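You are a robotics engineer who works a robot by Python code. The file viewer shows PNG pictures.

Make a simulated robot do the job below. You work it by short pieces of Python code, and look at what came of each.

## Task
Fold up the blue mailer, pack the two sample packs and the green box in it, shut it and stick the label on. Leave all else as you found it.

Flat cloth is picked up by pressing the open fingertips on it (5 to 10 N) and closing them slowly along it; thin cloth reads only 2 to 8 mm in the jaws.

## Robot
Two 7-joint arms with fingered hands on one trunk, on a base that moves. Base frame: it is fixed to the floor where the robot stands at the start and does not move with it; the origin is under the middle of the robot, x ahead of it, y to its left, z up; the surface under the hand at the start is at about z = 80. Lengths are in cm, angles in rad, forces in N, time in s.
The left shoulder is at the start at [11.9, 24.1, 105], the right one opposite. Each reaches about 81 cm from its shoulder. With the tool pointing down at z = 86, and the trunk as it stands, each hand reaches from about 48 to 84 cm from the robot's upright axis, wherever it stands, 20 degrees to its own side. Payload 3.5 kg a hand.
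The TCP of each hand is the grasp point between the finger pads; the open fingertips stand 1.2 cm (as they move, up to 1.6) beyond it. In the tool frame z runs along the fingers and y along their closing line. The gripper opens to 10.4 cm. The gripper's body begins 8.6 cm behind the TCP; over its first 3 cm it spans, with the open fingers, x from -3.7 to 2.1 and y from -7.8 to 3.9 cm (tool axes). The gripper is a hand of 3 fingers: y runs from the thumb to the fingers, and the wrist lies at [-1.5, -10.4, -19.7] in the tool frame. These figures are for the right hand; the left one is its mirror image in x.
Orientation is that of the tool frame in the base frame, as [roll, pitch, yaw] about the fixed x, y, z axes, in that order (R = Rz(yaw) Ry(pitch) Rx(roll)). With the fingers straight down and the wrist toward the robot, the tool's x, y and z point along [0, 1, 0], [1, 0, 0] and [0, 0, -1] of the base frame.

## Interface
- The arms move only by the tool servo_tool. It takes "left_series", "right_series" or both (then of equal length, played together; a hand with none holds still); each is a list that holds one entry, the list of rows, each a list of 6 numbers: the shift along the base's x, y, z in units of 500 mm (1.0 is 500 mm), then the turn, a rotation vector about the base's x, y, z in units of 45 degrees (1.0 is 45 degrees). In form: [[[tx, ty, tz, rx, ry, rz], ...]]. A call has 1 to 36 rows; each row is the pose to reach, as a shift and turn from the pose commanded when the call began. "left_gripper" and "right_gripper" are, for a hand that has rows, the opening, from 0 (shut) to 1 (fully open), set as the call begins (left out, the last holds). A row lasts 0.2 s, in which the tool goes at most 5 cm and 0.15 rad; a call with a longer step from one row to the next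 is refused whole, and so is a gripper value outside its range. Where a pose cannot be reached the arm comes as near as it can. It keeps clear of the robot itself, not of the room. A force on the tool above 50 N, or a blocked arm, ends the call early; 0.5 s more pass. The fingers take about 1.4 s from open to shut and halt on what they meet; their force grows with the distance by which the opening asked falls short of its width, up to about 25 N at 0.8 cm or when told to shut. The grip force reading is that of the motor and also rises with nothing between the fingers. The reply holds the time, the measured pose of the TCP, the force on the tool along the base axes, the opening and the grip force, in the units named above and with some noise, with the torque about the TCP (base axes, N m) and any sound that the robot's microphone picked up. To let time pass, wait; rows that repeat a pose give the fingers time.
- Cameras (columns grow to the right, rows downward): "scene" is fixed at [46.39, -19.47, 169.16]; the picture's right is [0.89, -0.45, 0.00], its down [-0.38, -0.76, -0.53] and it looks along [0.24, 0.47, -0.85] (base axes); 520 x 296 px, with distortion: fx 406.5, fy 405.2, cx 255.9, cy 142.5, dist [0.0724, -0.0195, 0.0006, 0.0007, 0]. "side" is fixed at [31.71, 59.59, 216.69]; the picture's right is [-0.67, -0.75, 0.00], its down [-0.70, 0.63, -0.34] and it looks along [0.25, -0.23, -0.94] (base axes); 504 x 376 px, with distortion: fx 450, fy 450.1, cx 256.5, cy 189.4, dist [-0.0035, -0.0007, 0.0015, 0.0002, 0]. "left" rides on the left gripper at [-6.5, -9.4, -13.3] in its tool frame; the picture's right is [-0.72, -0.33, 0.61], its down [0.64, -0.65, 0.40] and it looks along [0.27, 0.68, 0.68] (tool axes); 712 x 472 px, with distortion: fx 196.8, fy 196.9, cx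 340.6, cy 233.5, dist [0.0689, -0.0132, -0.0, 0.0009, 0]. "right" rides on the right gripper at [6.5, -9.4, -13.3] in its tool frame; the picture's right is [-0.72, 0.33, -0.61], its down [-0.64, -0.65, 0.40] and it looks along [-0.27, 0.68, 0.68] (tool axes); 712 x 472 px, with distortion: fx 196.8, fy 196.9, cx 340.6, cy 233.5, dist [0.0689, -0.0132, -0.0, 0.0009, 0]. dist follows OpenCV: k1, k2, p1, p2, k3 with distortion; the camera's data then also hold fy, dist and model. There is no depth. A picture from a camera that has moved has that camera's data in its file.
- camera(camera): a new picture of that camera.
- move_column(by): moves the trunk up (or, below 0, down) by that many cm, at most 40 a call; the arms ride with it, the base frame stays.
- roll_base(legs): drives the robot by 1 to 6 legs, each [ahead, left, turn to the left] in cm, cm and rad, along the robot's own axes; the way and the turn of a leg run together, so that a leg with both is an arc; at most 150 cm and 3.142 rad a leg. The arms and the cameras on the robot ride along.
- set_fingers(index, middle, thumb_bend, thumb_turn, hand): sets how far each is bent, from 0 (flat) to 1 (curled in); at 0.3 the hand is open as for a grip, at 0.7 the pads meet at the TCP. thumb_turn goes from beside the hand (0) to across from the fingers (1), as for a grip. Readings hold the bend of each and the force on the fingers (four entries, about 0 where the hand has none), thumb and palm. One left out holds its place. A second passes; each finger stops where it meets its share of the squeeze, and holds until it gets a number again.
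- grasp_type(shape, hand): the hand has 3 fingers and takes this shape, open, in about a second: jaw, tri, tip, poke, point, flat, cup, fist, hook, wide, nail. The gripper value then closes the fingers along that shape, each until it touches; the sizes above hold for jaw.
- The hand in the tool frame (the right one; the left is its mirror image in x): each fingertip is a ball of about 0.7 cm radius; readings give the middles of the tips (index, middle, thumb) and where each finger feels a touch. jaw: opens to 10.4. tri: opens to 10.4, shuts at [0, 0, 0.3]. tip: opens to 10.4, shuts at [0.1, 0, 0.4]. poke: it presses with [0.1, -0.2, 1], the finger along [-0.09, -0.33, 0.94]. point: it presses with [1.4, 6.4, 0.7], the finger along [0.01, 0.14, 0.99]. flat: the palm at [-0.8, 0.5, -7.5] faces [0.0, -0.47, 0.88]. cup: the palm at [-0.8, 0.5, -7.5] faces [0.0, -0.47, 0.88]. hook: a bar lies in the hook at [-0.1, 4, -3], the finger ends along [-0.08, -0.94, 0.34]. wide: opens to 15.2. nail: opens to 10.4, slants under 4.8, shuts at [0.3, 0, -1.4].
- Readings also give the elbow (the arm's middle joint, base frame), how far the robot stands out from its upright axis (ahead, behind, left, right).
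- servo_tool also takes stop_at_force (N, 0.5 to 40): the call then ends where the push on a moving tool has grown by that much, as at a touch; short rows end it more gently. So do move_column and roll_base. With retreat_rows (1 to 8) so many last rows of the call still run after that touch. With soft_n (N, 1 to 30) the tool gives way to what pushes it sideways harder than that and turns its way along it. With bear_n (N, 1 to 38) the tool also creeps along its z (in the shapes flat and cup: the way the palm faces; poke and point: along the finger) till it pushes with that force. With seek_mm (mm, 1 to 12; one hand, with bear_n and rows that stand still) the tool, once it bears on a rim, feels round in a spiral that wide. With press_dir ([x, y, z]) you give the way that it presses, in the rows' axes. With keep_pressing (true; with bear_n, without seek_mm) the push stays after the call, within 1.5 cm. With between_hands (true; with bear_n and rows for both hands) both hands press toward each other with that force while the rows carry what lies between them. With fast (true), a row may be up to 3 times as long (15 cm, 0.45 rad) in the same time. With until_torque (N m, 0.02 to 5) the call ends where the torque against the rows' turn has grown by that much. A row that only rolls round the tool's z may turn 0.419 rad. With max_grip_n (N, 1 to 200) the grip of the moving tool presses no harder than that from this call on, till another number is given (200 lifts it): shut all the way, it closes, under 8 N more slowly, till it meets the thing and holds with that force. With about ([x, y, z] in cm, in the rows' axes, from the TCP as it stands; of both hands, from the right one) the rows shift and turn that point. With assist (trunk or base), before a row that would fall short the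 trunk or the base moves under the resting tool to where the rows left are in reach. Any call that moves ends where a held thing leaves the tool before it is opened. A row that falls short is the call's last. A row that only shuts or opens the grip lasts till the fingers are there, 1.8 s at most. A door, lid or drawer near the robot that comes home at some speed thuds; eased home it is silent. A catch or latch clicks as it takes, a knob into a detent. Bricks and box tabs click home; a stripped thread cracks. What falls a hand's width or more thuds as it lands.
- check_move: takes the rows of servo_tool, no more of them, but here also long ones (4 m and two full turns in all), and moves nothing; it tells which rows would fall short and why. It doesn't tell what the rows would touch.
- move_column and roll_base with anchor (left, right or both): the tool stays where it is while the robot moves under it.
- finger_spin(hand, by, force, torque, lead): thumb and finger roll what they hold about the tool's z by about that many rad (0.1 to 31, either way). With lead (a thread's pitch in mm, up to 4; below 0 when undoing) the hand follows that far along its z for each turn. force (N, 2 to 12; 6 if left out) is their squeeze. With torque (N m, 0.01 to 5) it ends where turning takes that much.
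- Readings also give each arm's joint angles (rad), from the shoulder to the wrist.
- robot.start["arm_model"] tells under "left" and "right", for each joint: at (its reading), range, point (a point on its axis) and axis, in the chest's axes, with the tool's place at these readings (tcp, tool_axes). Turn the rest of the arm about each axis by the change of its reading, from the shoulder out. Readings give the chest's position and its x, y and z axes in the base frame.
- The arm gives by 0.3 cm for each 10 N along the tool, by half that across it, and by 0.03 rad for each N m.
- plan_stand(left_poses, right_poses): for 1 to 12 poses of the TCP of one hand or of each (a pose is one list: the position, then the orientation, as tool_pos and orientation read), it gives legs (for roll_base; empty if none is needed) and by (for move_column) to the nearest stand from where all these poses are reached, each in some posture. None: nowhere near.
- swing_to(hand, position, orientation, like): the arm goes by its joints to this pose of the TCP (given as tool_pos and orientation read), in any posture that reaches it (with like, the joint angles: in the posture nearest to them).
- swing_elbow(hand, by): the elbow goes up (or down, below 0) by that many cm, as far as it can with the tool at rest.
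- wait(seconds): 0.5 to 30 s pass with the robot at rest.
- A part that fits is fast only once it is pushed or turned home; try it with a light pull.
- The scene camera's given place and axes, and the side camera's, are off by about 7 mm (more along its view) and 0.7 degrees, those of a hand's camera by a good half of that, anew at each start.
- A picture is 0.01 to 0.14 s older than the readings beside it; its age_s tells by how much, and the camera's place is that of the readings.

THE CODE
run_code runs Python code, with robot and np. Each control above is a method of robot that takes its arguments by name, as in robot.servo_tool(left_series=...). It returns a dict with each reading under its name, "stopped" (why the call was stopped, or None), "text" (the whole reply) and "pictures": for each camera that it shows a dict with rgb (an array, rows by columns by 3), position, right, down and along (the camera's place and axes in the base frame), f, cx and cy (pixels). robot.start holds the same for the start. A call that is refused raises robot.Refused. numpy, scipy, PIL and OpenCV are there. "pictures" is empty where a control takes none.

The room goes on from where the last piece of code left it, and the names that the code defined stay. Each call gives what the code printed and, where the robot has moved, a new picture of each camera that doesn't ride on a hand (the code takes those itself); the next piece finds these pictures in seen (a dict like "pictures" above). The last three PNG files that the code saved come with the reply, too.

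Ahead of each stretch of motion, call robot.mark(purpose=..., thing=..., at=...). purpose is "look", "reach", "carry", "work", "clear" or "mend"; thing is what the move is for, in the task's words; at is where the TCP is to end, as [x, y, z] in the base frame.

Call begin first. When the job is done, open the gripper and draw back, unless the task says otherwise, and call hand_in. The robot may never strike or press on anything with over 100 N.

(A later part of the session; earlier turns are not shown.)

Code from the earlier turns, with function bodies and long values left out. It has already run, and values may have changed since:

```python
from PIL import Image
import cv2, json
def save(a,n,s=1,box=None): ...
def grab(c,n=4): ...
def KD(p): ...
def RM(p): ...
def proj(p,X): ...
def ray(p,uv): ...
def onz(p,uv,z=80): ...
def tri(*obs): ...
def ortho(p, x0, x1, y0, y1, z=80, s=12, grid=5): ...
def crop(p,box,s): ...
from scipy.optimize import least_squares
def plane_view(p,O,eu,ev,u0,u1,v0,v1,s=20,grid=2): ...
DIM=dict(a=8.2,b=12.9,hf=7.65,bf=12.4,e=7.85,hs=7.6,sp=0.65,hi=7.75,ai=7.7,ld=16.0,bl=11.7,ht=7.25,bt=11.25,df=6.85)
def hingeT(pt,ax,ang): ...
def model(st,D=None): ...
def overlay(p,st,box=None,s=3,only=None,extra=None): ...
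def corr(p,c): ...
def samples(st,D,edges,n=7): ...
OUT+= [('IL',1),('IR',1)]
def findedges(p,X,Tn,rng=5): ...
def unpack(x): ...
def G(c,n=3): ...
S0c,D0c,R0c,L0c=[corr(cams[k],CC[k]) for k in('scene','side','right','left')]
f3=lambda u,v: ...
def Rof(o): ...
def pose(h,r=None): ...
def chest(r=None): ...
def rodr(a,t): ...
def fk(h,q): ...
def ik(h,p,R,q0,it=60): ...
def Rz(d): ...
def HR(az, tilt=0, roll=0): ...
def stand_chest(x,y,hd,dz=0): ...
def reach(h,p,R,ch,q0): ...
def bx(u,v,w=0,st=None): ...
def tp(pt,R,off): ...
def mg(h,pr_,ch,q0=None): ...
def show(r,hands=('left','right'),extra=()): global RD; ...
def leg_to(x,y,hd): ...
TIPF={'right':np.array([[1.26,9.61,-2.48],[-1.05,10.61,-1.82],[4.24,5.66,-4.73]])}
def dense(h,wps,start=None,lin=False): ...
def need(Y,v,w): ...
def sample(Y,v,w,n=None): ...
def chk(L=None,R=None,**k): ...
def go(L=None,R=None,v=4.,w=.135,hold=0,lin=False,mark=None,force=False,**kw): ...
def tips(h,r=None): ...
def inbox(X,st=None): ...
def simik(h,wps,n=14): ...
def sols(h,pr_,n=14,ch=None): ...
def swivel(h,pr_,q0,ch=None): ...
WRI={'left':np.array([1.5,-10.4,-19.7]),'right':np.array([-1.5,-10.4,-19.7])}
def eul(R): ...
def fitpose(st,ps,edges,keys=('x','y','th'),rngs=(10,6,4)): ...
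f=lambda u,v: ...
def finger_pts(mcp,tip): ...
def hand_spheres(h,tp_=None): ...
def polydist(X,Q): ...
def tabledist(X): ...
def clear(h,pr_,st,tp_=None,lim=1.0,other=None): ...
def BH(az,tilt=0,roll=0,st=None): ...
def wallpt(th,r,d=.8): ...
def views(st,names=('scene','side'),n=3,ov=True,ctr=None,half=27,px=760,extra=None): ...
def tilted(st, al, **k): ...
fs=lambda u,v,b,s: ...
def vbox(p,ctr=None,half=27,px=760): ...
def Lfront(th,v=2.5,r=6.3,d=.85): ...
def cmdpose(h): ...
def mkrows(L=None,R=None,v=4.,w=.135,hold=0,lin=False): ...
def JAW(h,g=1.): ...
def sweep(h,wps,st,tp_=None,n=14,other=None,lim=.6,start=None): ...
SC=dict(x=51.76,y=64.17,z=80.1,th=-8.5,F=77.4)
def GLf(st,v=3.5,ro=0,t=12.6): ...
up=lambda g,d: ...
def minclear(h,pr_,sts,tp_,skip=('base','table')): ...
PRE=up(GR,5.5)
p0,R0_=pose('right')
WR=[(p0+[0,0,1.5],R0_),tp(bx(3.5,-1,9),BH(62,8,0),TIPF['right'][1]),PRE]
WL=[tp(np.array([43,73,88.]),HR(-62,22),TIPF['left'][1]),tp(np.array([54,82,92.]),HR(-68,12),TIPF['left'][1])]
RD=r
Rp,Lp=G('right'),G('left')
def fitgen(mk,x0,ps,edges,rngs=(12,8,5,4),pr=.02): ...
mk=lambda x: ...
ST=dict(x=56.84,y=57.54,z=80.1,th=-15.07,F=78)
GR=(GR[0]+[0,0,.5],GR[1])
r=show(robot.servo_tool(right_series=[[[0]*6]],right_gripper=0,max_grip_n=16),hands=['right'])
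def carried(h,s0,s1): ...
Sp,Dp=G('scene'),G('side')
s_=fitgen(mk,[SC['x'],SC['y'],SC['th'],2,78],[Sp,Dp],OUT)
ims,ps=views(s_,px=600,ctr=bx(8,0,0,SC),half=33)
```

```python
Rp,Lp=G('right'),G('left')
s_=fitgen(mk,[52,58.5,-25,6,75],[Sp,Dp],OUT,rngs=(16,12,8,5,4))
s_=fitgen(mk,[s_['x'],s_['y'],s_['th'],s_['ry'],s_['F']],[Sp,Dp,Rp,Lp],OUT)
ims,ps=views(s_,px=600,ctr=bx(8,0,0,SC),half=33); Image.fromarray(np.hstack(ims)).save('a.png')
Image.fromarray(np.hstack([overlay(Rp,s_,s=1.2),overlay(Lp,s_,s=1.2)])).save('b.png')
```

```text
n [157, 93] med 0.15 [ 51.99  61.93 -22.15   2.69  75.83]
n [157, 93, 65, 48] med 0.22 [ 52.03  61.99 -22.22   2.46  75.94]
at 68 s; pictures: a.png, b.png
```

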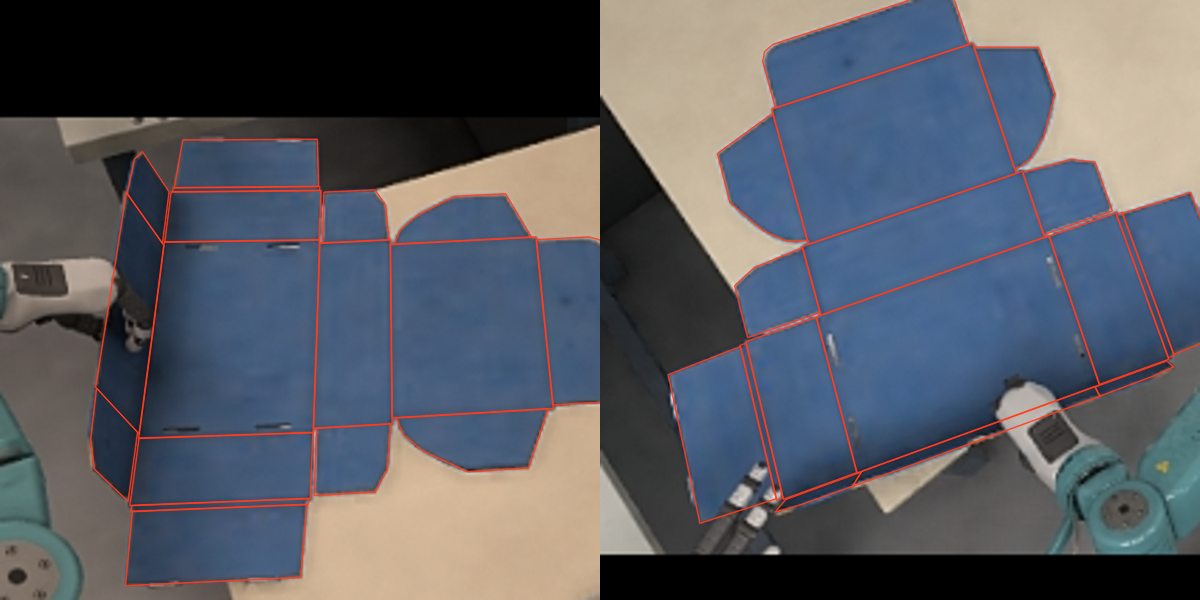

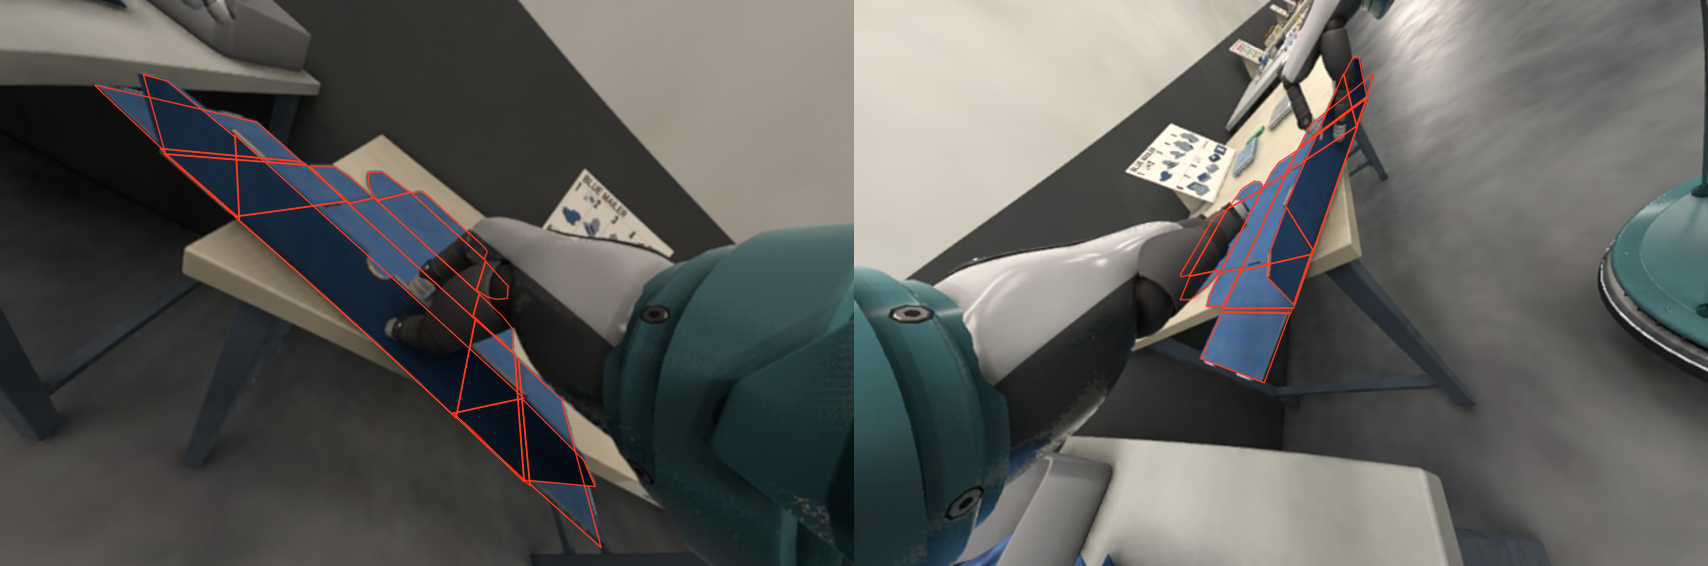

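```python
ST=dict(x=52.03,y=62.0,z=80.1,th=-22.2,F=76)
def rotabout(st,c,d):
    s=dict(st); o=np.array(c)+Rz(d)@(np.array([st['x'],st['y'],0])-c); s.update(x=o[0],y=o[1],th=st['th']+d); return s
piv=np.r_[pose('right')[0][:2],0]; LT=np.array([-3.9,5.6,-4.7])
def Lp_(d,gap,dz=0):
    s=rotabout(ST,piv,d); a,b=wallpt(73.5,5.3,-.85-gap); return tp(bx(-8.21+a,10.5,b+.7+dz,s),BH(-82,0,0,s),LT)
print(RD['left_fingertips'])
WL=[Lp_(0,3,3),Lp_(0,1.2)]; stt=tilted(ST,2.5)
sweep('left',WL,stt,other=pose('right')); print([mg('left',Lp_(d,0),chest(),RD['left_joint angles']) for d in(0,14)],clear('left',Lp_(14,0),tilted(rotabout(ST,piv,14),2.5),other=pose('right')))
go(WL+[Lp_(d,0) for d in(2,8,14.5)],None,v=1.8,hold=1,mark=('mend','blue mailer'))
print(RD['right_finger forces'])
Sp,Dp=G('scene'),G('side'); s_=fitgen(mk,[SC['x'],SC['y'],SC['th'],2,76],[Sp,Dp],OUT)
ims,ps=views(s_,px=600,ctr=bx(8,0,0,SC),half=33); Image.fromarray(np.hstack(ims)).save('a.png')
```

```text
[[-1.18, 9.6, -2.41], [1.13, 10.58, -1.97], [-3.9, 5.6, -4.7]]
sweep left {}
['0.59(j6)', '0.71(j6)'] {'F:thumb': -0.5, 'FL:thumb': 0.1}
t=71.9 stopped=None
 left p=[48.15, 81.48, 81.32] F=[0.4, 0.2, -0.1] T=[0.0, 0.04, 0.0] open=9.61 ff=[0.0, 0.0, 0.0, 0.0, 0.1, 0.1] q=[ 0.96  0.84 -0.44  1.79  1.55 -1.57 -0.77]
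  right_touch: [[0.57, 0.04, 0.27], [-1.14, 0.04, 0.48], [0.03, -0.28, 0.32]]
  left joints allow a turn about the tool's z of: [2.443, -3.142]
[6.9, 7.3, 0.0, 0.1, 14.4, 0.1]
n [133, 69] med 0.13 [51.48 64.77 -4.14  2.51 76.72]
at 72 s; pictures: scene, side, a.png
```

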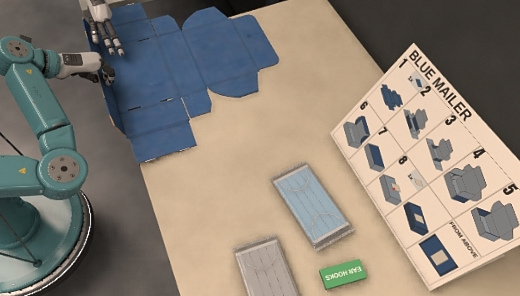

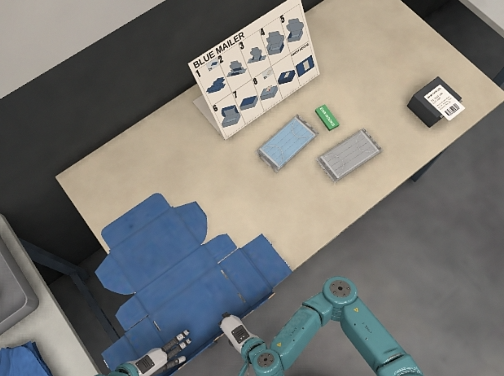

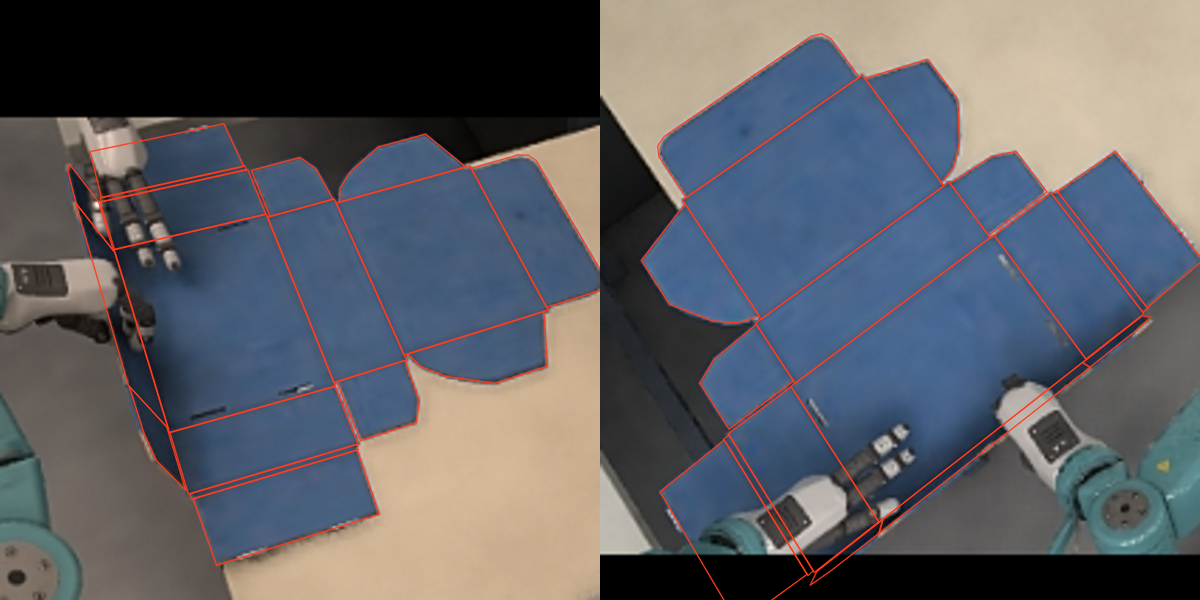

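```python
from scipy.optimize import minimize
ST=dict(x=51.48,y=64.77,z=80.1,th=-4.14,F=77.5)
TL=np.array([[-1.18,9.6,-2.41],[1.13,10.58,-1.95],[-4.0,5.6,-4.7]])
RHOLD=tp(bx(0.3,-3,.8),BH(84,19,-6),TIPF['right'][1])
def backpt(B,r,d=.85,L=0):
    t=np.radians(B)
    if r<=7.65: return 8.21+r*np.cos(t)+d*np.sin(t), r*np.sin(t)-d*np.cos(t)
    t2=np.radians(B+L); return 8.21+7.65*np.cos(t)+(r-7.65)*np.cos(t2)+d*np.sin(t2), 7.65*np.sin(t)+(r-7.65)*np.sin(t2)-d*np.cos(t2)
def Lback(B,k,r,v,az,t,ro,L=0,d=.85):
    a,b=backpt(B,r,d,L); return tp(bx(a,v,b),BH(az,t,ro),TL[k])
plan=[(-6,0,14.5,17.0,-72,18,0),(0,0,14.5,16.5,-72,18,0),(10,0,14,14,-74,18,0),(20,2,10.5,13,-78,18,0),(32,2,9.5,10,-82,16,0),(45,2,9,8,-86,12,0),(60,2,7.2,7,-90,10,0),(75,2,6.4,6,-90,8,0),(90,2,6.2,5,-90,6,0),(110,2,6.2,5,-88,6,0),(125,2,6.2,5,-86,6,0),(137,2,6.2,5,-85,8,0)]
ch2=stand_chest(1,66,-10)
for x in plan:
    pr_=Lback(*x); print(x[0],mg('left',pr_,ch2,RD['left_joint angles']),clear('left',pr_,dict(ST,B=max(x[0],0)),TL,lim=.5,other=RHOLD+(TIPF['right'],)),inbox(pr_[0]+pr_[1]@TL[2]))
print(mg('right',RHOLD,ch2,RD['right_joint angles']),clear('right',RHOLD,dict(ST,B=136,LID=4),TIPF['right']))
```

```text
-6 X2 {'DL:index': 0.5, 'table:thumb': 0.4, 'table:cam': 0.4} [18.47 20.42 -1.42]
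0 X2 {'DL:index': -0.7, 'DL:middle': -0.8} [18.63 19.92  0.09]
10 0.16(j4) {'DL:index': -0.7, 'DL:middle': -0.8} [18.19 17.56  2.54]
20 0.08(j4) {'LID:index': 0.2, 'DL:index': -0.9, 'DL:middle': -0.9, 'DL:thumb': -0.7, 'DL:palm': -1.3} [18.37 13.    2.79]
32 0.53(j4) {'LID:index': -0.5, 'LID:thumb': -0.3, 'DL:index': -1.0, 'DL:middle': -0.2, 'DL:thumb': -1.5, 'DL:palm': -1.6} [16.72 10.    4.31]
45 0.56(j6) {'LID:index': -0.5, 'LID:thumb': -0.5, 'LID:palm': -0.8, 'DL:index': -0.5, 'DL:thumb': -1.3, 'DL:palm': -1.9, 'DL:wrist': 0.5} [15.18  8.    5.76]
60 0.58(j6) {'B:thumb': 0.0, 'LID:thumb': 0.0, 'LID:palm': 0.1, 'DL:thumb': -0.2, 'DL:palm': -1.1, 'DL:wrist': -1.2} [12.55  7.    5.81]
75 0.62(j6) {'B:thumb': 0.0, 'LID:thumb': 0.3, 'DL:wrist': -0.4} [10.69  6.    5.96]
90 0.66(j6) {'B:thumb': 0.0} [9.06 5.   6.2 ]
110 0.71(j6) {'B:thumb': 0.0} [6.89 5.   6.12]
125 0.75(j6) {'B:thumb': 0.0} [5.35 5.   5.57]
137 0.78(j6) {'B:thumb': 0.0} [4.26 5.   4.85]
0.44(j3) {'base:index': 0.1, 'base:middle': 0.0, 'base:thumb': 0.6, 'DR:palm': 0.7, 'table:index': 0.3, 'table:middle': 0.2, 'table:thumb': 0.7}
at 72 s; pictures: none, as the robot has not moved
```

```python
nmL,CL,rL=hand_spheres('left',TL); nmL=np.array(nmL)
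sh2=ch2[0]+ch2[1]@np.array([2,24.05,0])
def optB(B,k,x0,rr,vpref,L,DLa):
    W,_=model(dict(ST,B=B,LID=L,DL=DLa))
    def cost(x):
        pr_=Lback(B,k,*x,L=L); X=pr_[0]+CL@pr_[1].T; c=0
        for n in('B','BL','LID','DL','IL','SL'):
            d=polydist(X,W[n])-rL-.08; c+=30*np.sum(np.minimum(d-(-.05 if n in('B','LID','DL') else .2),0)**2)
        c+=30*np.sum(np.minimum(tabledist(X)-rL-.5,0)**2)
        w=np.linalg.norm(pr_[0]+pr_[1]@WRI['left']-sh2); c+=max(w-56,0)**2
        return c+.02*(x[1]-vpref)**2+.15*(x[0]-rr)**2+.002*np.sum((x[2:]-x0[2:])**2)+.0004*x[4]**2
    o=minimize(cost,x0,method='Nelder-Mead',options=dict(maxiter=700,xatol=.05,fatol=.005,initial_simplex=np.vstack([x0,x0+np.diag([1,1.5,6,6,8])])));return o.x,o.fun
ch2=stand_chest(4,66,-10); sh2=ch2[0]+ch2[1]@np.array([2,24.05,0])
x=np.array([14,16,-75,18,0.]); PB=[]
for B,k,rr,vp,L,DLa in[(5,0,14,16,0,0),(14,0,13.5,14,3,8),(24,2,10.5,14,6,12),(36,2,9.5,12,6,14),(50,2,8.5,10,4,12),(65,2,7,8,0,8),(80,2,6.3,6,0,3),(95,2,6.2,5,0,0)]:
    x,c=optB(B,k,x,rr,vp,L,DLa); pr_=Lback(B,k,*x,L=L); PB.append((B,k,*x,L))
    print(B,x,round(c,2),mg('left',pr_,ch2,RD['left_joint angles']),clear('left',pr_,dict(ST,B=B,LID=L,DL=DLa),TL,lim=.3),inbox(pr_[0]+pr_[1]@TL[2]))
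```

```text
5 [ 13.73  17.7  -71.13  17.41  -1.52] 0.11 0.59(j6) {'DL:index': -0.1, 'DL:middle': -0.1} [17.86 21.06  1.41]
14 [ 13.3   16.44 -71.04  18.49  -1.22] 0.13 0.62(j6) {'DL:index': -0.1} [17.17 19.8   3.65]
24 [ 10.5   14.   -71.04  18.49  -1.04] 0.0 0.70(j6) {'DL:index': -0.0, 'DL:palm': -0.0} [18.09 14.    3.8 ]
36 [  9.46  12.8  -71.14  19.51  -1.55] 0.02 0.73(j6) {'DL:thumb': 0.2, 'DL:palm': -0.1} [16.32 12.8   5.08]
50 [  8.49  11.36 -72.37  20.5   -1.76] 0.04 0.75(j6) {'LID:thumb': 0.0, 'DL:thumb': -0.1, 'DL:palm': -0.1} [14.31 11.36  6.04]
65 [  7.28   7.99 -79.71  20.56  -2.91] 0.13 0.72(j6) {'B:thumb': -0.0, 'BL:thumb': 0.2, 'LID:thumb': -0.1, 'DL:thumb': 0.0, 'DL:palm': 0.1} [12.06  7.99  6.24]
80 [  6.29   6.05 -81.7   20.71  -2.79] 0.01 0.75(j6) {'B:thumb': 0.0, 'BL:thumb': 0.2} [10.14  6.05  6.04]
95 [  6.2    4.99 -81.69  20.71  -2.32] 0.0 0.78(j6) {'B:thumb': 0.0} [8.52 4.99 6.25]
at 72 s; pictures: none, as the robot has not moved
```

```python
ql=RD['left_joint angles'];qr=[1.3,.4,-.95,1.4,1.45,-1.1,-.9]
for stand in[(3,66,-10),(1,66,-12),(2,63,-10),(1,68,-14)]:
    ch=stand_chest(*stand); print(stand,'B0',mg('left',Lback(-3,0,13.8,18,-70,17,0),ch,ql),'Rh',mg('right',RHOLD,ch,qr))
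    print('  Ls0',[(az,t,mg('left',tp(bx(-5.5,26,-1),BH(az,t),TL[1]),ch,ql)) for az in(-45,-65) for t in(10,25)])
    print('  Ls1',[mg('left',tp(bx(0,v,w),BH(-85,5),TL[1]),ch,ql) for v,w in((22,10),(13,14))],mg('left',(bx(0,12.5,3),BH(-90)),ch,ql),'ears',[mg('left',tp(bx(u,18,5.5),BH(-85,0),TL[1]),ch,ql) for u in(-11,11)])
    print('  Rs0',[(az,t,mg('right',tp(bx(-8.5,-26,-1),BH(az,t),TIPF['right'][1]),ch,qr)) for az in(35,55) for t in(10,25)],mg('right',(bx(-2,-12.5,3),BH(90)),ch,qr),'Lhold',mg('left',tp(bx(-1,2,.8),BH(-85,8),TL[1]),ch,ql))
```

```text
(3, 66, -10) B0 0.60(j6) Rh 0.62(j4)
  Ls0 [(-45, 10, '0.19(j4)'), (-45, 25, '0.35(j4)'), (-65, 10, '0.47(j4)'), (-65, 25, '0.62(j6)')]
  Ls1 ['0.56(j6)', '0.51(j4)'] 0.49(j4) ears ['0.19(j4)', '0.56(j6)']
  Rs0 [(35, 10, 'X8'), (35, 25, '0.06(j4)'), (55, 10, '0.17(j4)'), (55, 25, '0.00(j5)')] 0.63(j4) Lhold 0.38(j4)
(1, 66, -12) B0 0.33(j4) Rh 0.75(j4)
  Ls0 [(-45, 10, '0.23(j4)'), (-45, 25, '0.39(j4)'), (-65, 10, '0.52(j4)'), (-65, 25, '0.62(j6)')]
  Ls1 ['0.54(j6)', '0.57(j4)'] 0.54(j4) ears ['0.24(j4)', '0.54(j6)']
  Rs0 [(35, 10, 'X4'), (35, 25, '0.10(j4)'), (55, 10, '0.23(j4)'), (55, 25, '0.38(j4)')] 0.76(j4) Lhold 0.43(j4)
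(2, 63, -10) B0 0.07(j4) Rh 0.66(j4)
  Ls0 [(-45, 10, '0.30(j4)'), (-45, 25, '0.46(j4)'), (-65, 10, '0.57(j6)'), (-65, 25, '0.58(j6)')]
  Ls1 ['0.51(j6)', '0.59(j6)'] 0.54(j4) ears ['0.30(j4)', '0.51(j6)']
  Rs0 [(35, 10, 'X11'), (35, 25, '0.01(j4)'), (55, 10, '0.11(j4)'), (55, 25, 'X3')] 0.68(j4) Lhold 0.44(j4)
(1, 68, -14) B0 0.58(j4) Rh 0.80(j4)
  Ls0 [(-45, 10, '0.17(j4)'), (-45, 25, '0.34(j4)'), (-65, 10, '0.46(j4)'), (-65, 25, '0.63(j6)')]
  Ls1 ['0.54(j6)', '0.51(j4)'] 0.51(j4) ears ['0.19(j4)', '0.56(j6)']
  Rs0 [(35, 10, '0.01(j4)'), (35, 25, '0.15(j4)'), (55, 10, '0.30(j4)'), (55, 25, '0.45(j4)')] 0.75(j6) Lhold 0.40(j4)
at 72 s; pictures: none, as the robot has not moved
```

```python
p0,R0_=cmdpose('right'); pl0,Rl0=cmdpose('left')
robot.mark(purpose='clear',thing='front wall of the blue mailer',at=(p0+[0,0,6]).round(1).tolist())
r=show(robot.servo_tool(right_series=[[[0]*6]],right_gripper=.35,max_grip_n=200),hands=['right'])
WR=[(p0-R0_[:,2]*3,R0_),(p0+[1,-1,6],BH(12,8,0))]
WL=[(pl0+[1.5,0,2],Rl0),tp(np.array([58,80,90.]),HR(-72,12),TL[1])]
go(WL,WR,v=3,mark=('clear','front wall of the blue mailer',WR[-1][0]))
r=robot.grasp_type(shape='flat',hand='right'); RD=r
robot.mark(purpose='reach',thing='back wall of the blue mailer',at=[66,88,87])
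r=show(robot.roll_base(legs=[leg_to(1,67.5,-14)]),extra=('robot x, y, heading',))
Sp,Dp=G('scene'),G('side'); s_=fitgen(mk,[ST['x'],ST['y'],ST['th'],2,76],[Sp,Dp],OUT)
Image.fromarray(np.hstack([overlay(G('right'),s_,s=1.2),overlay(G('left'),s_,s=1.2)])).save('a.png')
```

```text
t=73.6 stopped=None
 right p=[42.41, 61.62, 85.38] F=[0.8, 0.5, -0.1] T=[0.03, 0.01, -0.01] open=3.70 ff=[0.0, 0.0, 0.0, 0.0, 0.1, 0.0] q=[ 1.36  0.13 -1.29  2.13  0.29 -1.94  1.51]
  left_mean force: [0.06, 0.02, -0.02]
  right_mean force: [-0.23, -0.24, 0.1]
  right joints allow a turn about the tool's z of: [1.222, -4.538]
t=75.6 stopped=None
 left p=[53.81, 89.02, 85.93] F=[0.3, 0.1, 0.0] T=[-0.03, 0.02, 0.0] open=9.61 ff=[0.0, 0.0, 0.0, 0.0, 0.0, 0.1] q=[ 0.9   0.94 -0.21  1.59  1.69 -1.47 -0.82]
 right p=[43.38, 60.6, 91.38] F=[-0.8, 0.4, 0.4] T=[0.03, -0.03, -0.01] open=3.72 ff=[0.0, 0.0, 0.0, 0.0, 0.0, 0.0] q=[ 1.76  0.25 -1.34  2.07  0.8  -1.69  1.36]
  left joints allow a turn about the tool's z of: [2.269, -3.491]
  right joints allow a turn about the tool's z of: [1.92, -3.84]
t=78.0 stopped=None
 left p=[63.37, 85.89, 85.91] F=[0.1, -0.9, -1.3] T=[-0.02, 0.0, 0.03] open=9.61 ff=[0.0, 0.0, 0.1, 0.0, 0.0, 0.0] q=[ 0.91  0.94 -0.21  1.58  1.68 -1.47 -0.82]
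 right p=[50.63, 58.55, 91.36] F=[0.6, 0.4, -0.4] T=[0.05, 0.03, 0.01] open=0.00 ff=[0.0, 0.1, 0.0, 0.0, 0.1, 0.0] q=[ 1.76  0.25 -1.34  2.07  0.8  -1.69  1.37]
  robot x, y, heading: [1.41, 67.0, -0.243]
n [108, 69] med 0.14 [51.47 64.76 -4.12  3.45 75.08]
at 78 s; pictures: scene, side, a.png
```

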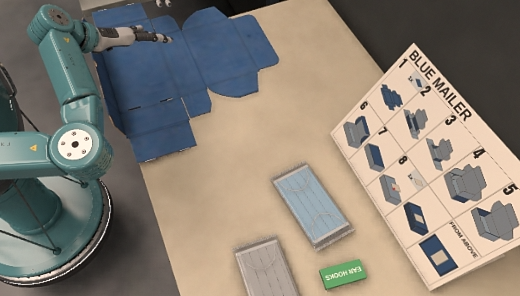

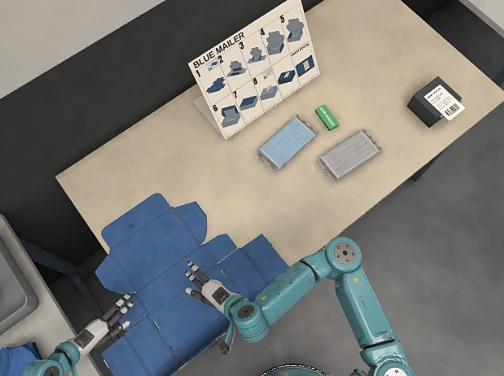

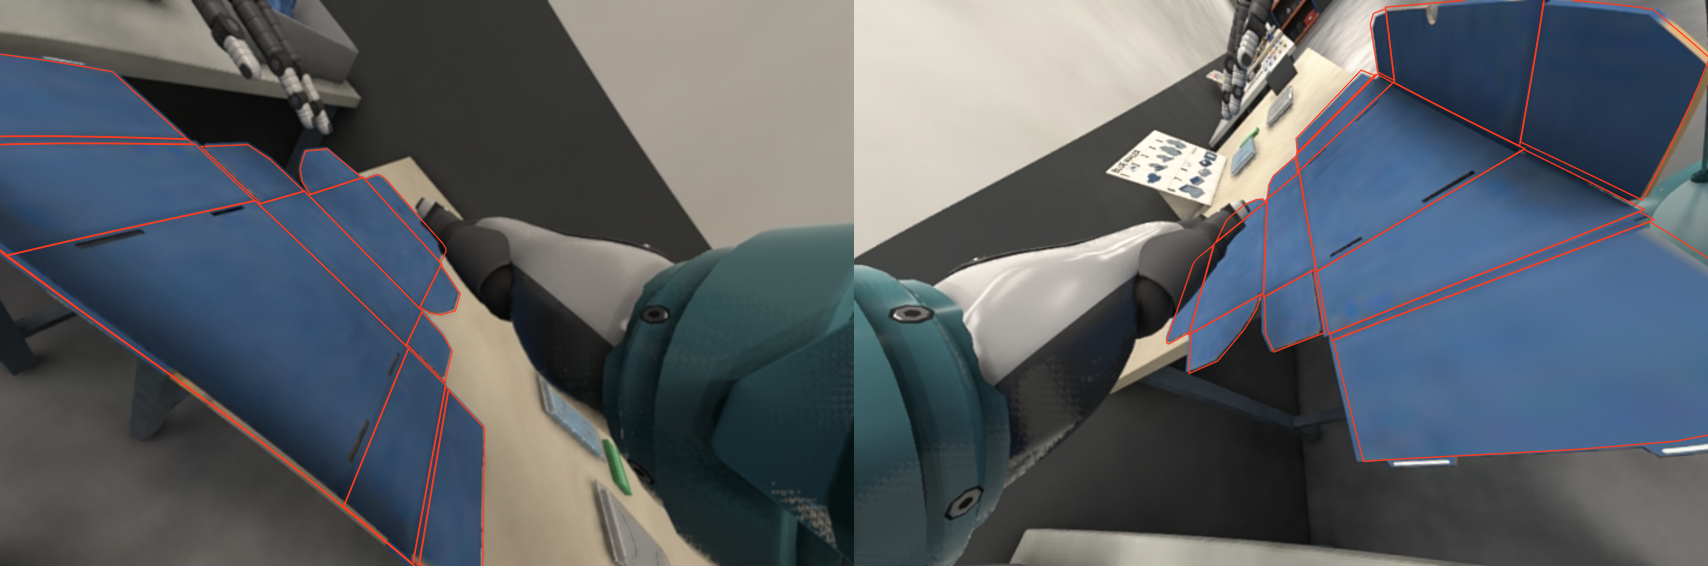

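```python
ST=dict(x=51.47,y=64.76,z=80.1,th=-4.12,F=76)
RHOLD=tp(bx(0.3,-3,1.35),BH(84,19,-6),TIPF['right'][1])
WR=[tp(bx(3,-3,7),BH(62,14,-3),TIPF['right'][1]),RHOLD]
WL=[tp(bx(21,21.2,2.5),BH(-71,13),TL[0]),tp(bx(21.8,20.6,-1.6),BH(-71,14),TL[0]),tp(bx(22,18,-1.9),BH(-71,14),TL[0])]
stt=tilted(ST,3.4); sweep('right',WR,stt,TIPF['right']); sweep('left',WL,stt,TL,other=RHOLD+(TIPF['right'],),n=24,lim=1)
go(WL,WR,v=3.2,mark=('reach','back wall of the blue mailer'))
robot.mark(purpose='work',thing='floor of the blue mailer',at=RHOLD[0].round(1).tolist())
r=show(robot.servo_tool(right_series=[[[0]*6]*7],bear_n=20,press_dir=[0,0,-1],keep_pressing=True),hands=['right'])
print(inbox(tips('right')),inbox(tips('left')))
Sp,Dp=G('scene'),G('side'); s_=fitpose(dict(ST,B=1),[Sp,Dp],OUT,keys=('x','y','th','F','B'))
Image.fromarray(np.hstack([overlay(G('right'),s_,s=1.2),overlay(G('left'),s_,s=1.2)])).save('a.png')
```

```text
sweep right {'base:index': (0.0, np.float64(1.0)), 'base:middle': (0.1, np.float64(1.0)), 'base:thumb': (0.3, np.float64(1.0))}
sweep left {'table:thumb': (0.3, np.float64(0.91)), 'DL:index': (0.7, np.float64(1.0)), 'DL:middle': (0.8, np.float64(1.0))}
t=81.7 stopped=None
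 left p=[73.71, 89.95, 73.73] F=[0.3, 1.4, 0.2] T=[0.03, -0.01, -0.01] open=9.61 ff=[0.1, 0.0, 0.0, 0.0, 0.0, 0.0] q=[ 1.24  0.65 -0.33  0.59  1.53 -1.46 -1.5 ]
 right p=[49.43, 52.52, 76.26] F=[-0.8, -0.3, -0.5] T=[0.02, 0.01, 0.0] open=0.00 ff=[0.2, 0.0, 0.0, 0.0, 0.0, 0.1] q=[ 1.37  0.7  -1.37  1.74  1.88 -0.74 -1.  ]
  left joints allow a turn about the tool's z of: [0.0, -3.316]
  right joints allow a turn about the tool's z of: [0.349, -2.618]
  the left wrist leant on something, up to 8 N: 
t=83.6 stopped=None
 right p=[49.48, 52.67, 74.62] F=[-0.5, -3.5, 15.9] T=[1.19, 0.25, 0.08] open=9.58 ff=[2.7, 5.2, 0.0, 0.1, 8.0, 0.0] q=[ 1.3   0.68 -1.34  1.7   1.93 -0.74 -1.1 ]
  left_mean force: [0.1, 0.07, 0.03]
  right_mean force: [-0.28, -1.87, 9.05]
  right_still pressing with: 20
  right_touch: [[1.34, 9.54, -2.5], [-0.97, 10.74, -1.75], [4.63, 5.89, -4.3]]
  right joints allow a turn about the tool's z of: [0.349, -2.618]
[[-1.99 -3.95  0.61]
 [ 0.38 -2.97  0.57]
 [-5.43 -8.02  0.75]] [[21.89 18.12 -1.74]
 [24.42 17.87 -1.92]
 [17.79 21.41 -0.46]]
n [138, 63] med 0.13 {'x': 51.55, 'y': 64.82, 'z': 80.1, 'th': -4.24, 'F': 75.31, 'B': 1.79}
at 84 s; pictures: scene, side, a.png
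```

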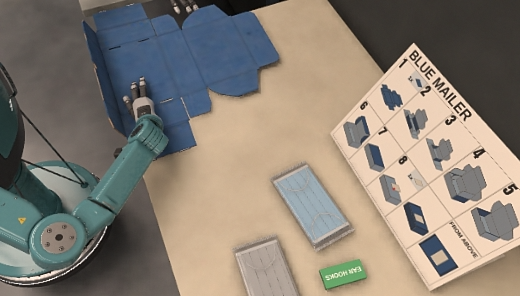

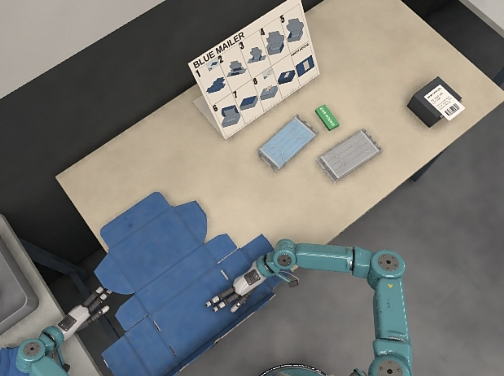

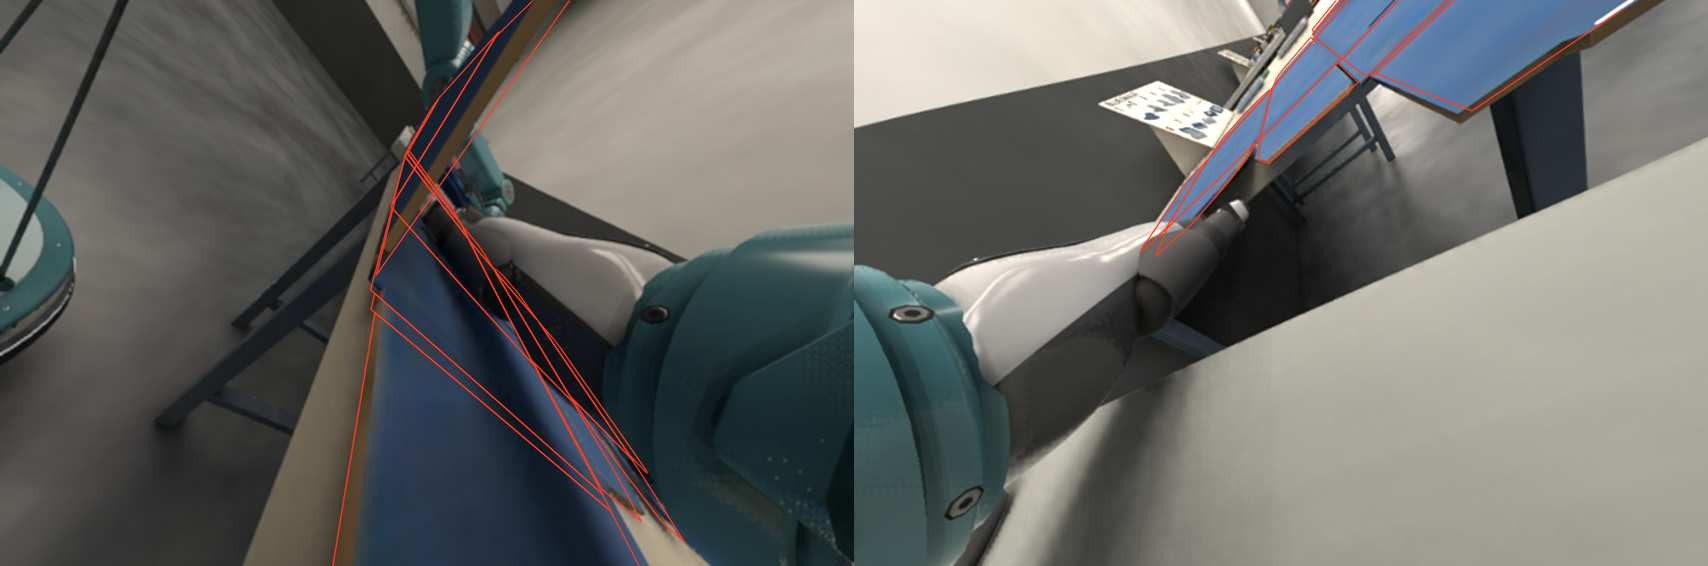

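```python
p,R=pose('left'); print('wrist',p+R@WRI['left']); ch=chest(); pp,RR,pts,axs=fk('left',RD['left_joint angles']); print((ch[0]+pts@ch[1].T)[3:])
A=ortho(D0c,50,100,88,122,z=82,s=12,grid=5);B=ortho(Dp,50,100,88,122,z=82,s=12,grid=5)
Image.fromarray(np.hstack([A,B])).save('a.png')
print(RD['text'][-600:])
```

```text
wrist [ 71.12 104.78  90.22]
[[ 43.8   99.57  93.2 ]
 [ 52.37 102.41  90.74]
 [ 71.15 104.82  90.39]
 [ 72.25 100.68  86.94]]
1, 8.0, 0.0]
right_fingertips: [[1.16, 9.82, -2.86], [-1.07, 10.87, -2.16], [4.11, 5.86, -4.87]]
right_touch: [[1.34, 9.54, -2.5], [-0.97, 10.74, -1.75], [4.63, 5.89, -4.3]]
right_joint angles: [1.304, 0.681, -1.337, 1.695, 1.93, -0.735, -1.098]
right_elbow: [24.39, 19.29, 92.25]
right joints allow a turn about the tool's z of: [0.349, -2.618]
trunk travel left (down, up): [-15.1, 60.3]
robot x, y, heading: [1.44, 67.0, -0.243]
stands out: [71.4, 24.0, 59.4, 47.9]
chest position: [10.93, 64.85, 105.69]
chest axes: [[0.9324, -0.2319, -0.2773], [0.2415, 0.9704, 0.0003], [0.269, -0.0672, 0.9608]]
at 84 s; pictures: a.png
```

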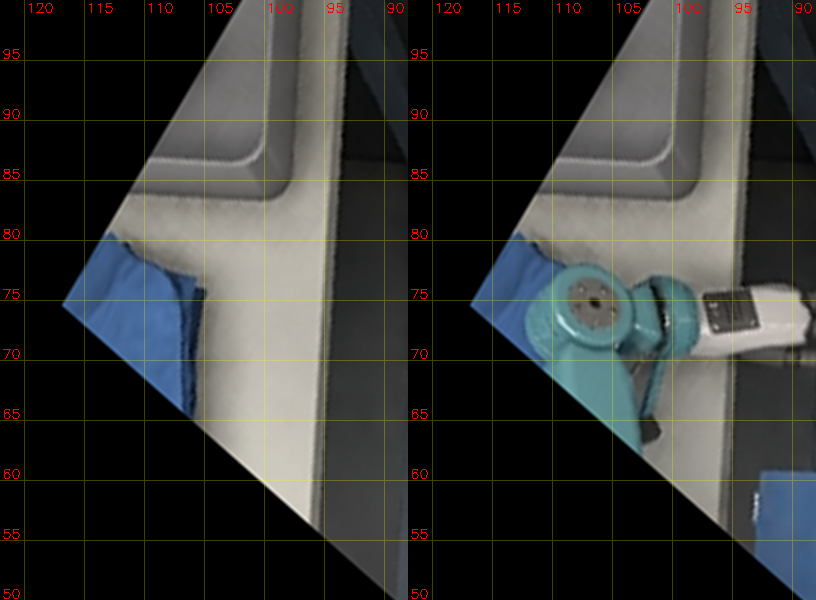

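```python
ST=dict(x=51.55,y=64.82,z=80.1,th=-4.24,F=75.5)
WL=[Lback(5,0,13.7,17.3,-71,14,-1),Lback(14,0,13.3,16.3,-71,15,-1,L=3),Lback(24,2,10.5,14,-71.5,17,-1,L=6),Lback(36,2,9.5,12.8,-72,19,-1.5,L=6),Lback(50,2,8.5,11.3,-74,20,-2,L=4),Lback(62,2,7.4,8.6,-79,20,-3)]
go(WL,None,v=1.3,hold=2,mark=('work','back wall of the blue mailer'))
print(inbox(tips('left')))
Sp,Dp=G('scene'),G('side'); s_=fitpose(dict(ST,B=60,LID=5,DL=8),[Sp,Dp],OUT,keys=('x','y','th','B','LID','DL'))
ims,ps=views(s_,px=700,ctr=bx(6,0,8)); Image.fromarray(np.hstack(ims)).save('a.png')
```

```text
t=88.1 stopped=None
 left p=[67.82, 76.64, 79.72] F=[4.2, 5.2, -0.1] T=[-0.39, 0.38, 0.02] open=0.00 ff=[5.1, 0.0, 0.0, 0.0, 2.1, 1.4] q=[ 1.04  0.62 -0.33  1.21  1.63 -1.43 -1.06]
  left_mean force: [4.16, 6.49, 0.48]
  left_touch: [[-1.87, 5.16, -6.67], None, [-2.64, 3.8, -5.43]]
  right_mean force: [0.95, -3.79, 20.46]
  right_still pressing with: 20
  right_touch: [[1.21, 9.54, -2.13], [-0.89, 10.41, -1.44], [4.66, 5.64, -3.93]]
  left joints allow a turn about the tool's z of: [0.873, -3.84]
[[16.13  4.93  5.28]
 [18.58  4.26  5.23]
 [12.47  8.78  6.21]]
n [79, 55] med 0.21 {'x': 52.1, 'y': 64.28, 'z': 80.1, 'th': -7.75, 'F': 75.5, 'B': 60.79, 'LID': 0.26, 'DL': 8.0}
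at 88 s; pictures: scene, side, a.png
```

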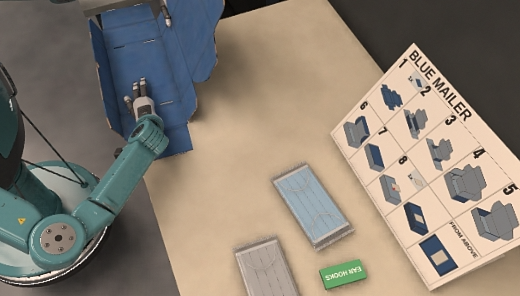

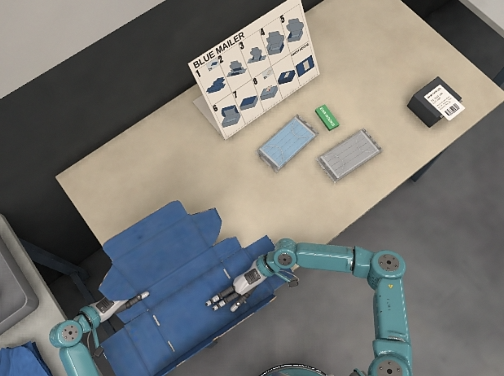

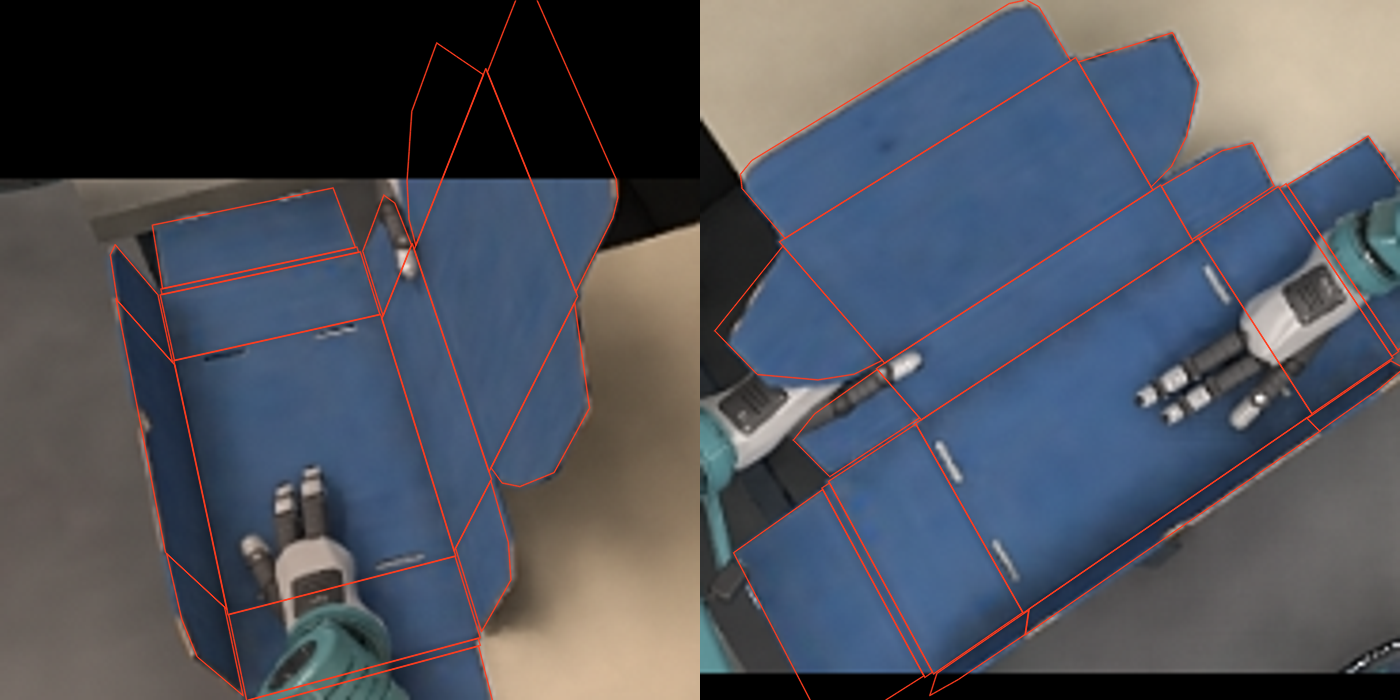

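```python
Lp=G('left'); Rp=G('right')
s_=fitpose(dict(s_,DL=20),[Sp,Dp,Lp],OUT,keys=('x','y','th','B','LID','DL','BL'))
Image.fromarray(overlay(Lp,s_,s=1.6)).save('a.png')
ST=dict(x=s_['x'],y=s_['y'],z=80.1,th=s_['th'],F=75.5); print(inbox(tips('left')),inbox(tips('right')))
sh2=chest()[0]+chest()[1]@np.array([2,24.05,0])
def optB(B,k,x0,rr,vpref,L,DLa):
    W,_=model(dict(ST,B=B,LID=L,DL=DLa))
    def cost(x):
        pr_=Lback(B,k,*x,L=L); X=pr_[0]+CL@pr_[1].T; c=0
        for n in('B','BL','LID','DL','IL','SL'):
            d=polydist(X,W[n])-rL-.08; c+=30*np.sum(np.minimum(d-np.where((nmL=='thumb')|(n not in('B','LID','DL')),.3,-.05),0)**2)
        c+=30*np.sum(np.minimum(tabledist(X)-rL-.5,0)**2)
        w=np.linalg.norm(pr_[0]+pr_[1]@WRI['left']-sh2); c+=max(w-56,0)**2
        return c+.05*(x[1]-vpref)**2+.1*(x[0]-rr)**2+.001*np.sum((x[2:]-x0[2:])**2)+.0002*x[4]**2
    o=minimize(cost,x0,method='Nelder-Mead',options=dict(maxiter=900,xatol=.05,fatol=.005,initial_simplex=np.vstack([x0,x0+np.diag([1,1.5,6,6,8])])));return o.x,o.fun
x=np.array([8.8,10,-88,15,0.]); PB=[]
for B,rr,vp in[(60,8.8,9.5),(75,8,9.5),(90,7.2,9.5),(105,6.6,9),(120,6.3,9),(136,6.3,8)]:
    x,c=optB(B,0,x,rr,vp,0,3); pr_=Lback(B,0,*x); PB.append((B,0,*x))
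    print(B,x,round(c,2),mg('left',pr_,chest(),RD['left_joint angles']),clear('left',pr_,dict(ST,B=B,DL=3),TL,lim=.4),inbox(pr_[0]+pr_[1]@TL[2]))
```

```text
n [84, 56, 59] med 0.23 {'x': 52.15, 'y': 64.33, 'z': 80.1, 'th': -7.91, 'F': 75.5, 'B': 58.49, 'LID': 3.93, 'DL': 26.7, 'BL': -6.63}
[[15.12  6.36  5.28]
 [17.61  5.84  5.23]
 [11.22  9.96  6.21]] [[-2.27 -3.82  0.75]
 [ 0.02 -2.81  0.75]
 [-5.51 -8.15  0.91]]
60 [  8.11  13.31 -88.22  21.78  -0.92] 0.83 0.39(j6) {'BL:index': 0.3, 'DL:index': -0.1} [10.05 17.78  7.28]
75 [  7.94   9.9  -93.46  23.03  -7.6 ] 0.11 0.33(j6) {'B:index': 0.1, 'LID:index': -0.0, 'DL:index': -0.1} [ 8.64 14.64  8.36]
90 [  7.26   9.51 -93.14  22.42  -6.42] 0.01 0.41(j6) {'B:index': 0.1, 'BL:thumb': 0.3, 'LID:index': 0.1, 'DL:index': 0.2} [ 6.58 14.22  8.16]
105 [  6.92   9.11 -91.89  21.39  -4.35] 0.02 0.49(j6) {'B:index': 0.1, 'BL:thumb': 0.3, 'LID:index': 0.3, 'DL:thumb': 0.3} [ 4.63 13.76  7.79]
120 [  6.48   9.5  -89.14  21.    -2.35] 0.03 0.57(j6) {'B:index': 0.1, 'BL:thumb': 0.3, 'DL:thumb': 0.3} [ 2.85 14.01  6.86]
136 [  6.41   8.43 -80.15  28.43   0.78] 0.16 0.71(j6) {'B:index': 0.1, 'BL:thumb': 0.4, 'BL:palm': 0.4, 'DL:thumb': 0.3} [ 0.62 12.48  5.13]
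at 88 s; pictures: a.png
```

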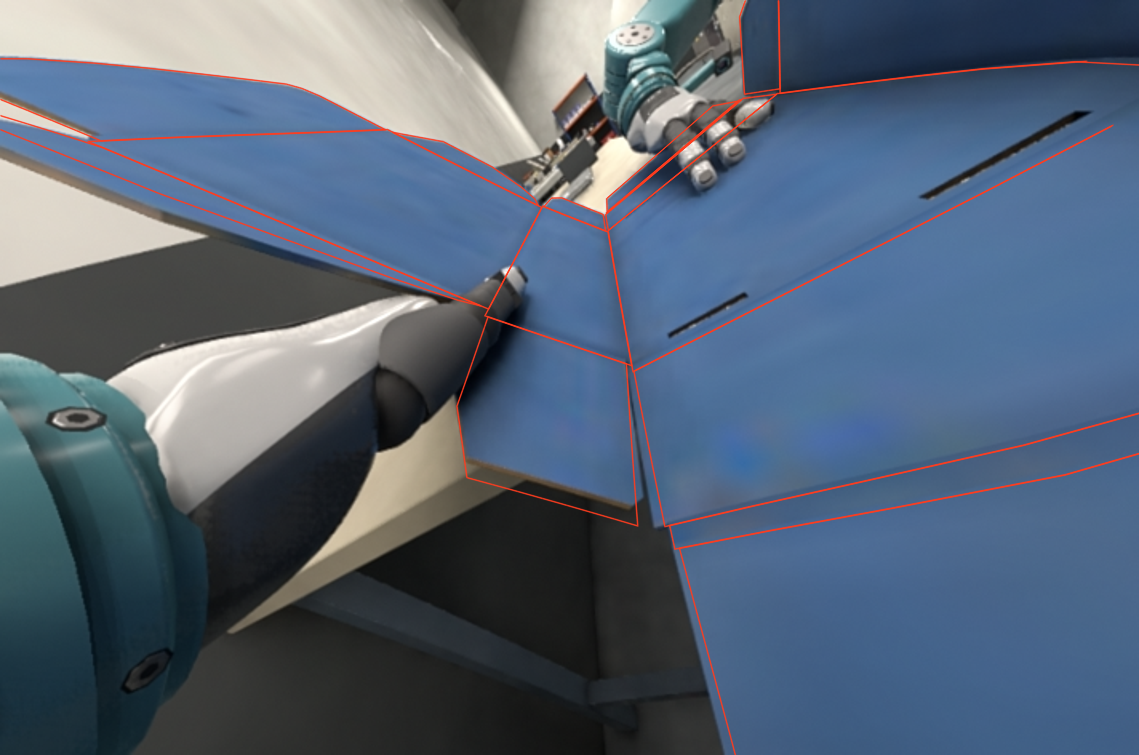

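```python
WL=[tp(bx(14.6,9.6,6.3),BH(-84,21,-4),TL[0]),Lback(68,0,8.1,10.1,-92,23,-7),Lback(*PB[2]),Lback(*PB[3])]
go(WL,None,v=1.2,w=.08,hold=2,mark=('work','back wall of the blue mailer'))
print(inbox(tips('left')))
Sp,Dp=G('scene'),G('side'); Lp=G('left'); s_=fitpose(dict(ST,B=103,LID=3,DL=12),[Sp,Dp],OUT,keys=('x','y','th','B','LID','DL'))
ims,ps=views(s_,px=600,ctr=bx(2,0,10)); Image.fromarray(np.hstack(ims+[cv2.resize(overlay(Lp,s_,(100,0,572,472),s=1.5),(600,600))])).save('a.png')
```

```text
t=91.5 stopped=None
 left p=[62.71, 80.1, 81.47] F=[3.8, -0.1, 3.1] T=[-0.23, 0.2, 0.21] open=0.00 ff=[4.5, 0.1, 0.0, 0.0, 0.1, 0.0] q=[ 1.04  0.67 -0.29  1.2   1.77 -1.71 -1.21]
  left_mean force: [2.48, 0.79, 1.66]
  left_touch: [[-1.65, 10.13, -2.73], None, None]
  right_mean force: [-2.49, -0.51, 19.54]
  right_still pressing with: 20
  right_touch: [[1.19, 9.52, -2.03], [-1.09, 10.46, -1.42], [4.31, 5.89, -4.07]]
  left joints allow a turn about the tool's z of: [1.571, -4.189]
[[ 7.38  8.98  7.53]
 [ 9.62  7.96  7.15]
 [ 4.73 13.63  8.16]]
n [79, 42] med 0.25 {'x': 51.74, 'y': 64.67, 'z': 80.1, 'th': -5.75, 'F': 75.5, 'B': 92.99, 'LID': 5.29, 'DL': 8.02}
at 92 s; pictures: scene, side, a.png
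```

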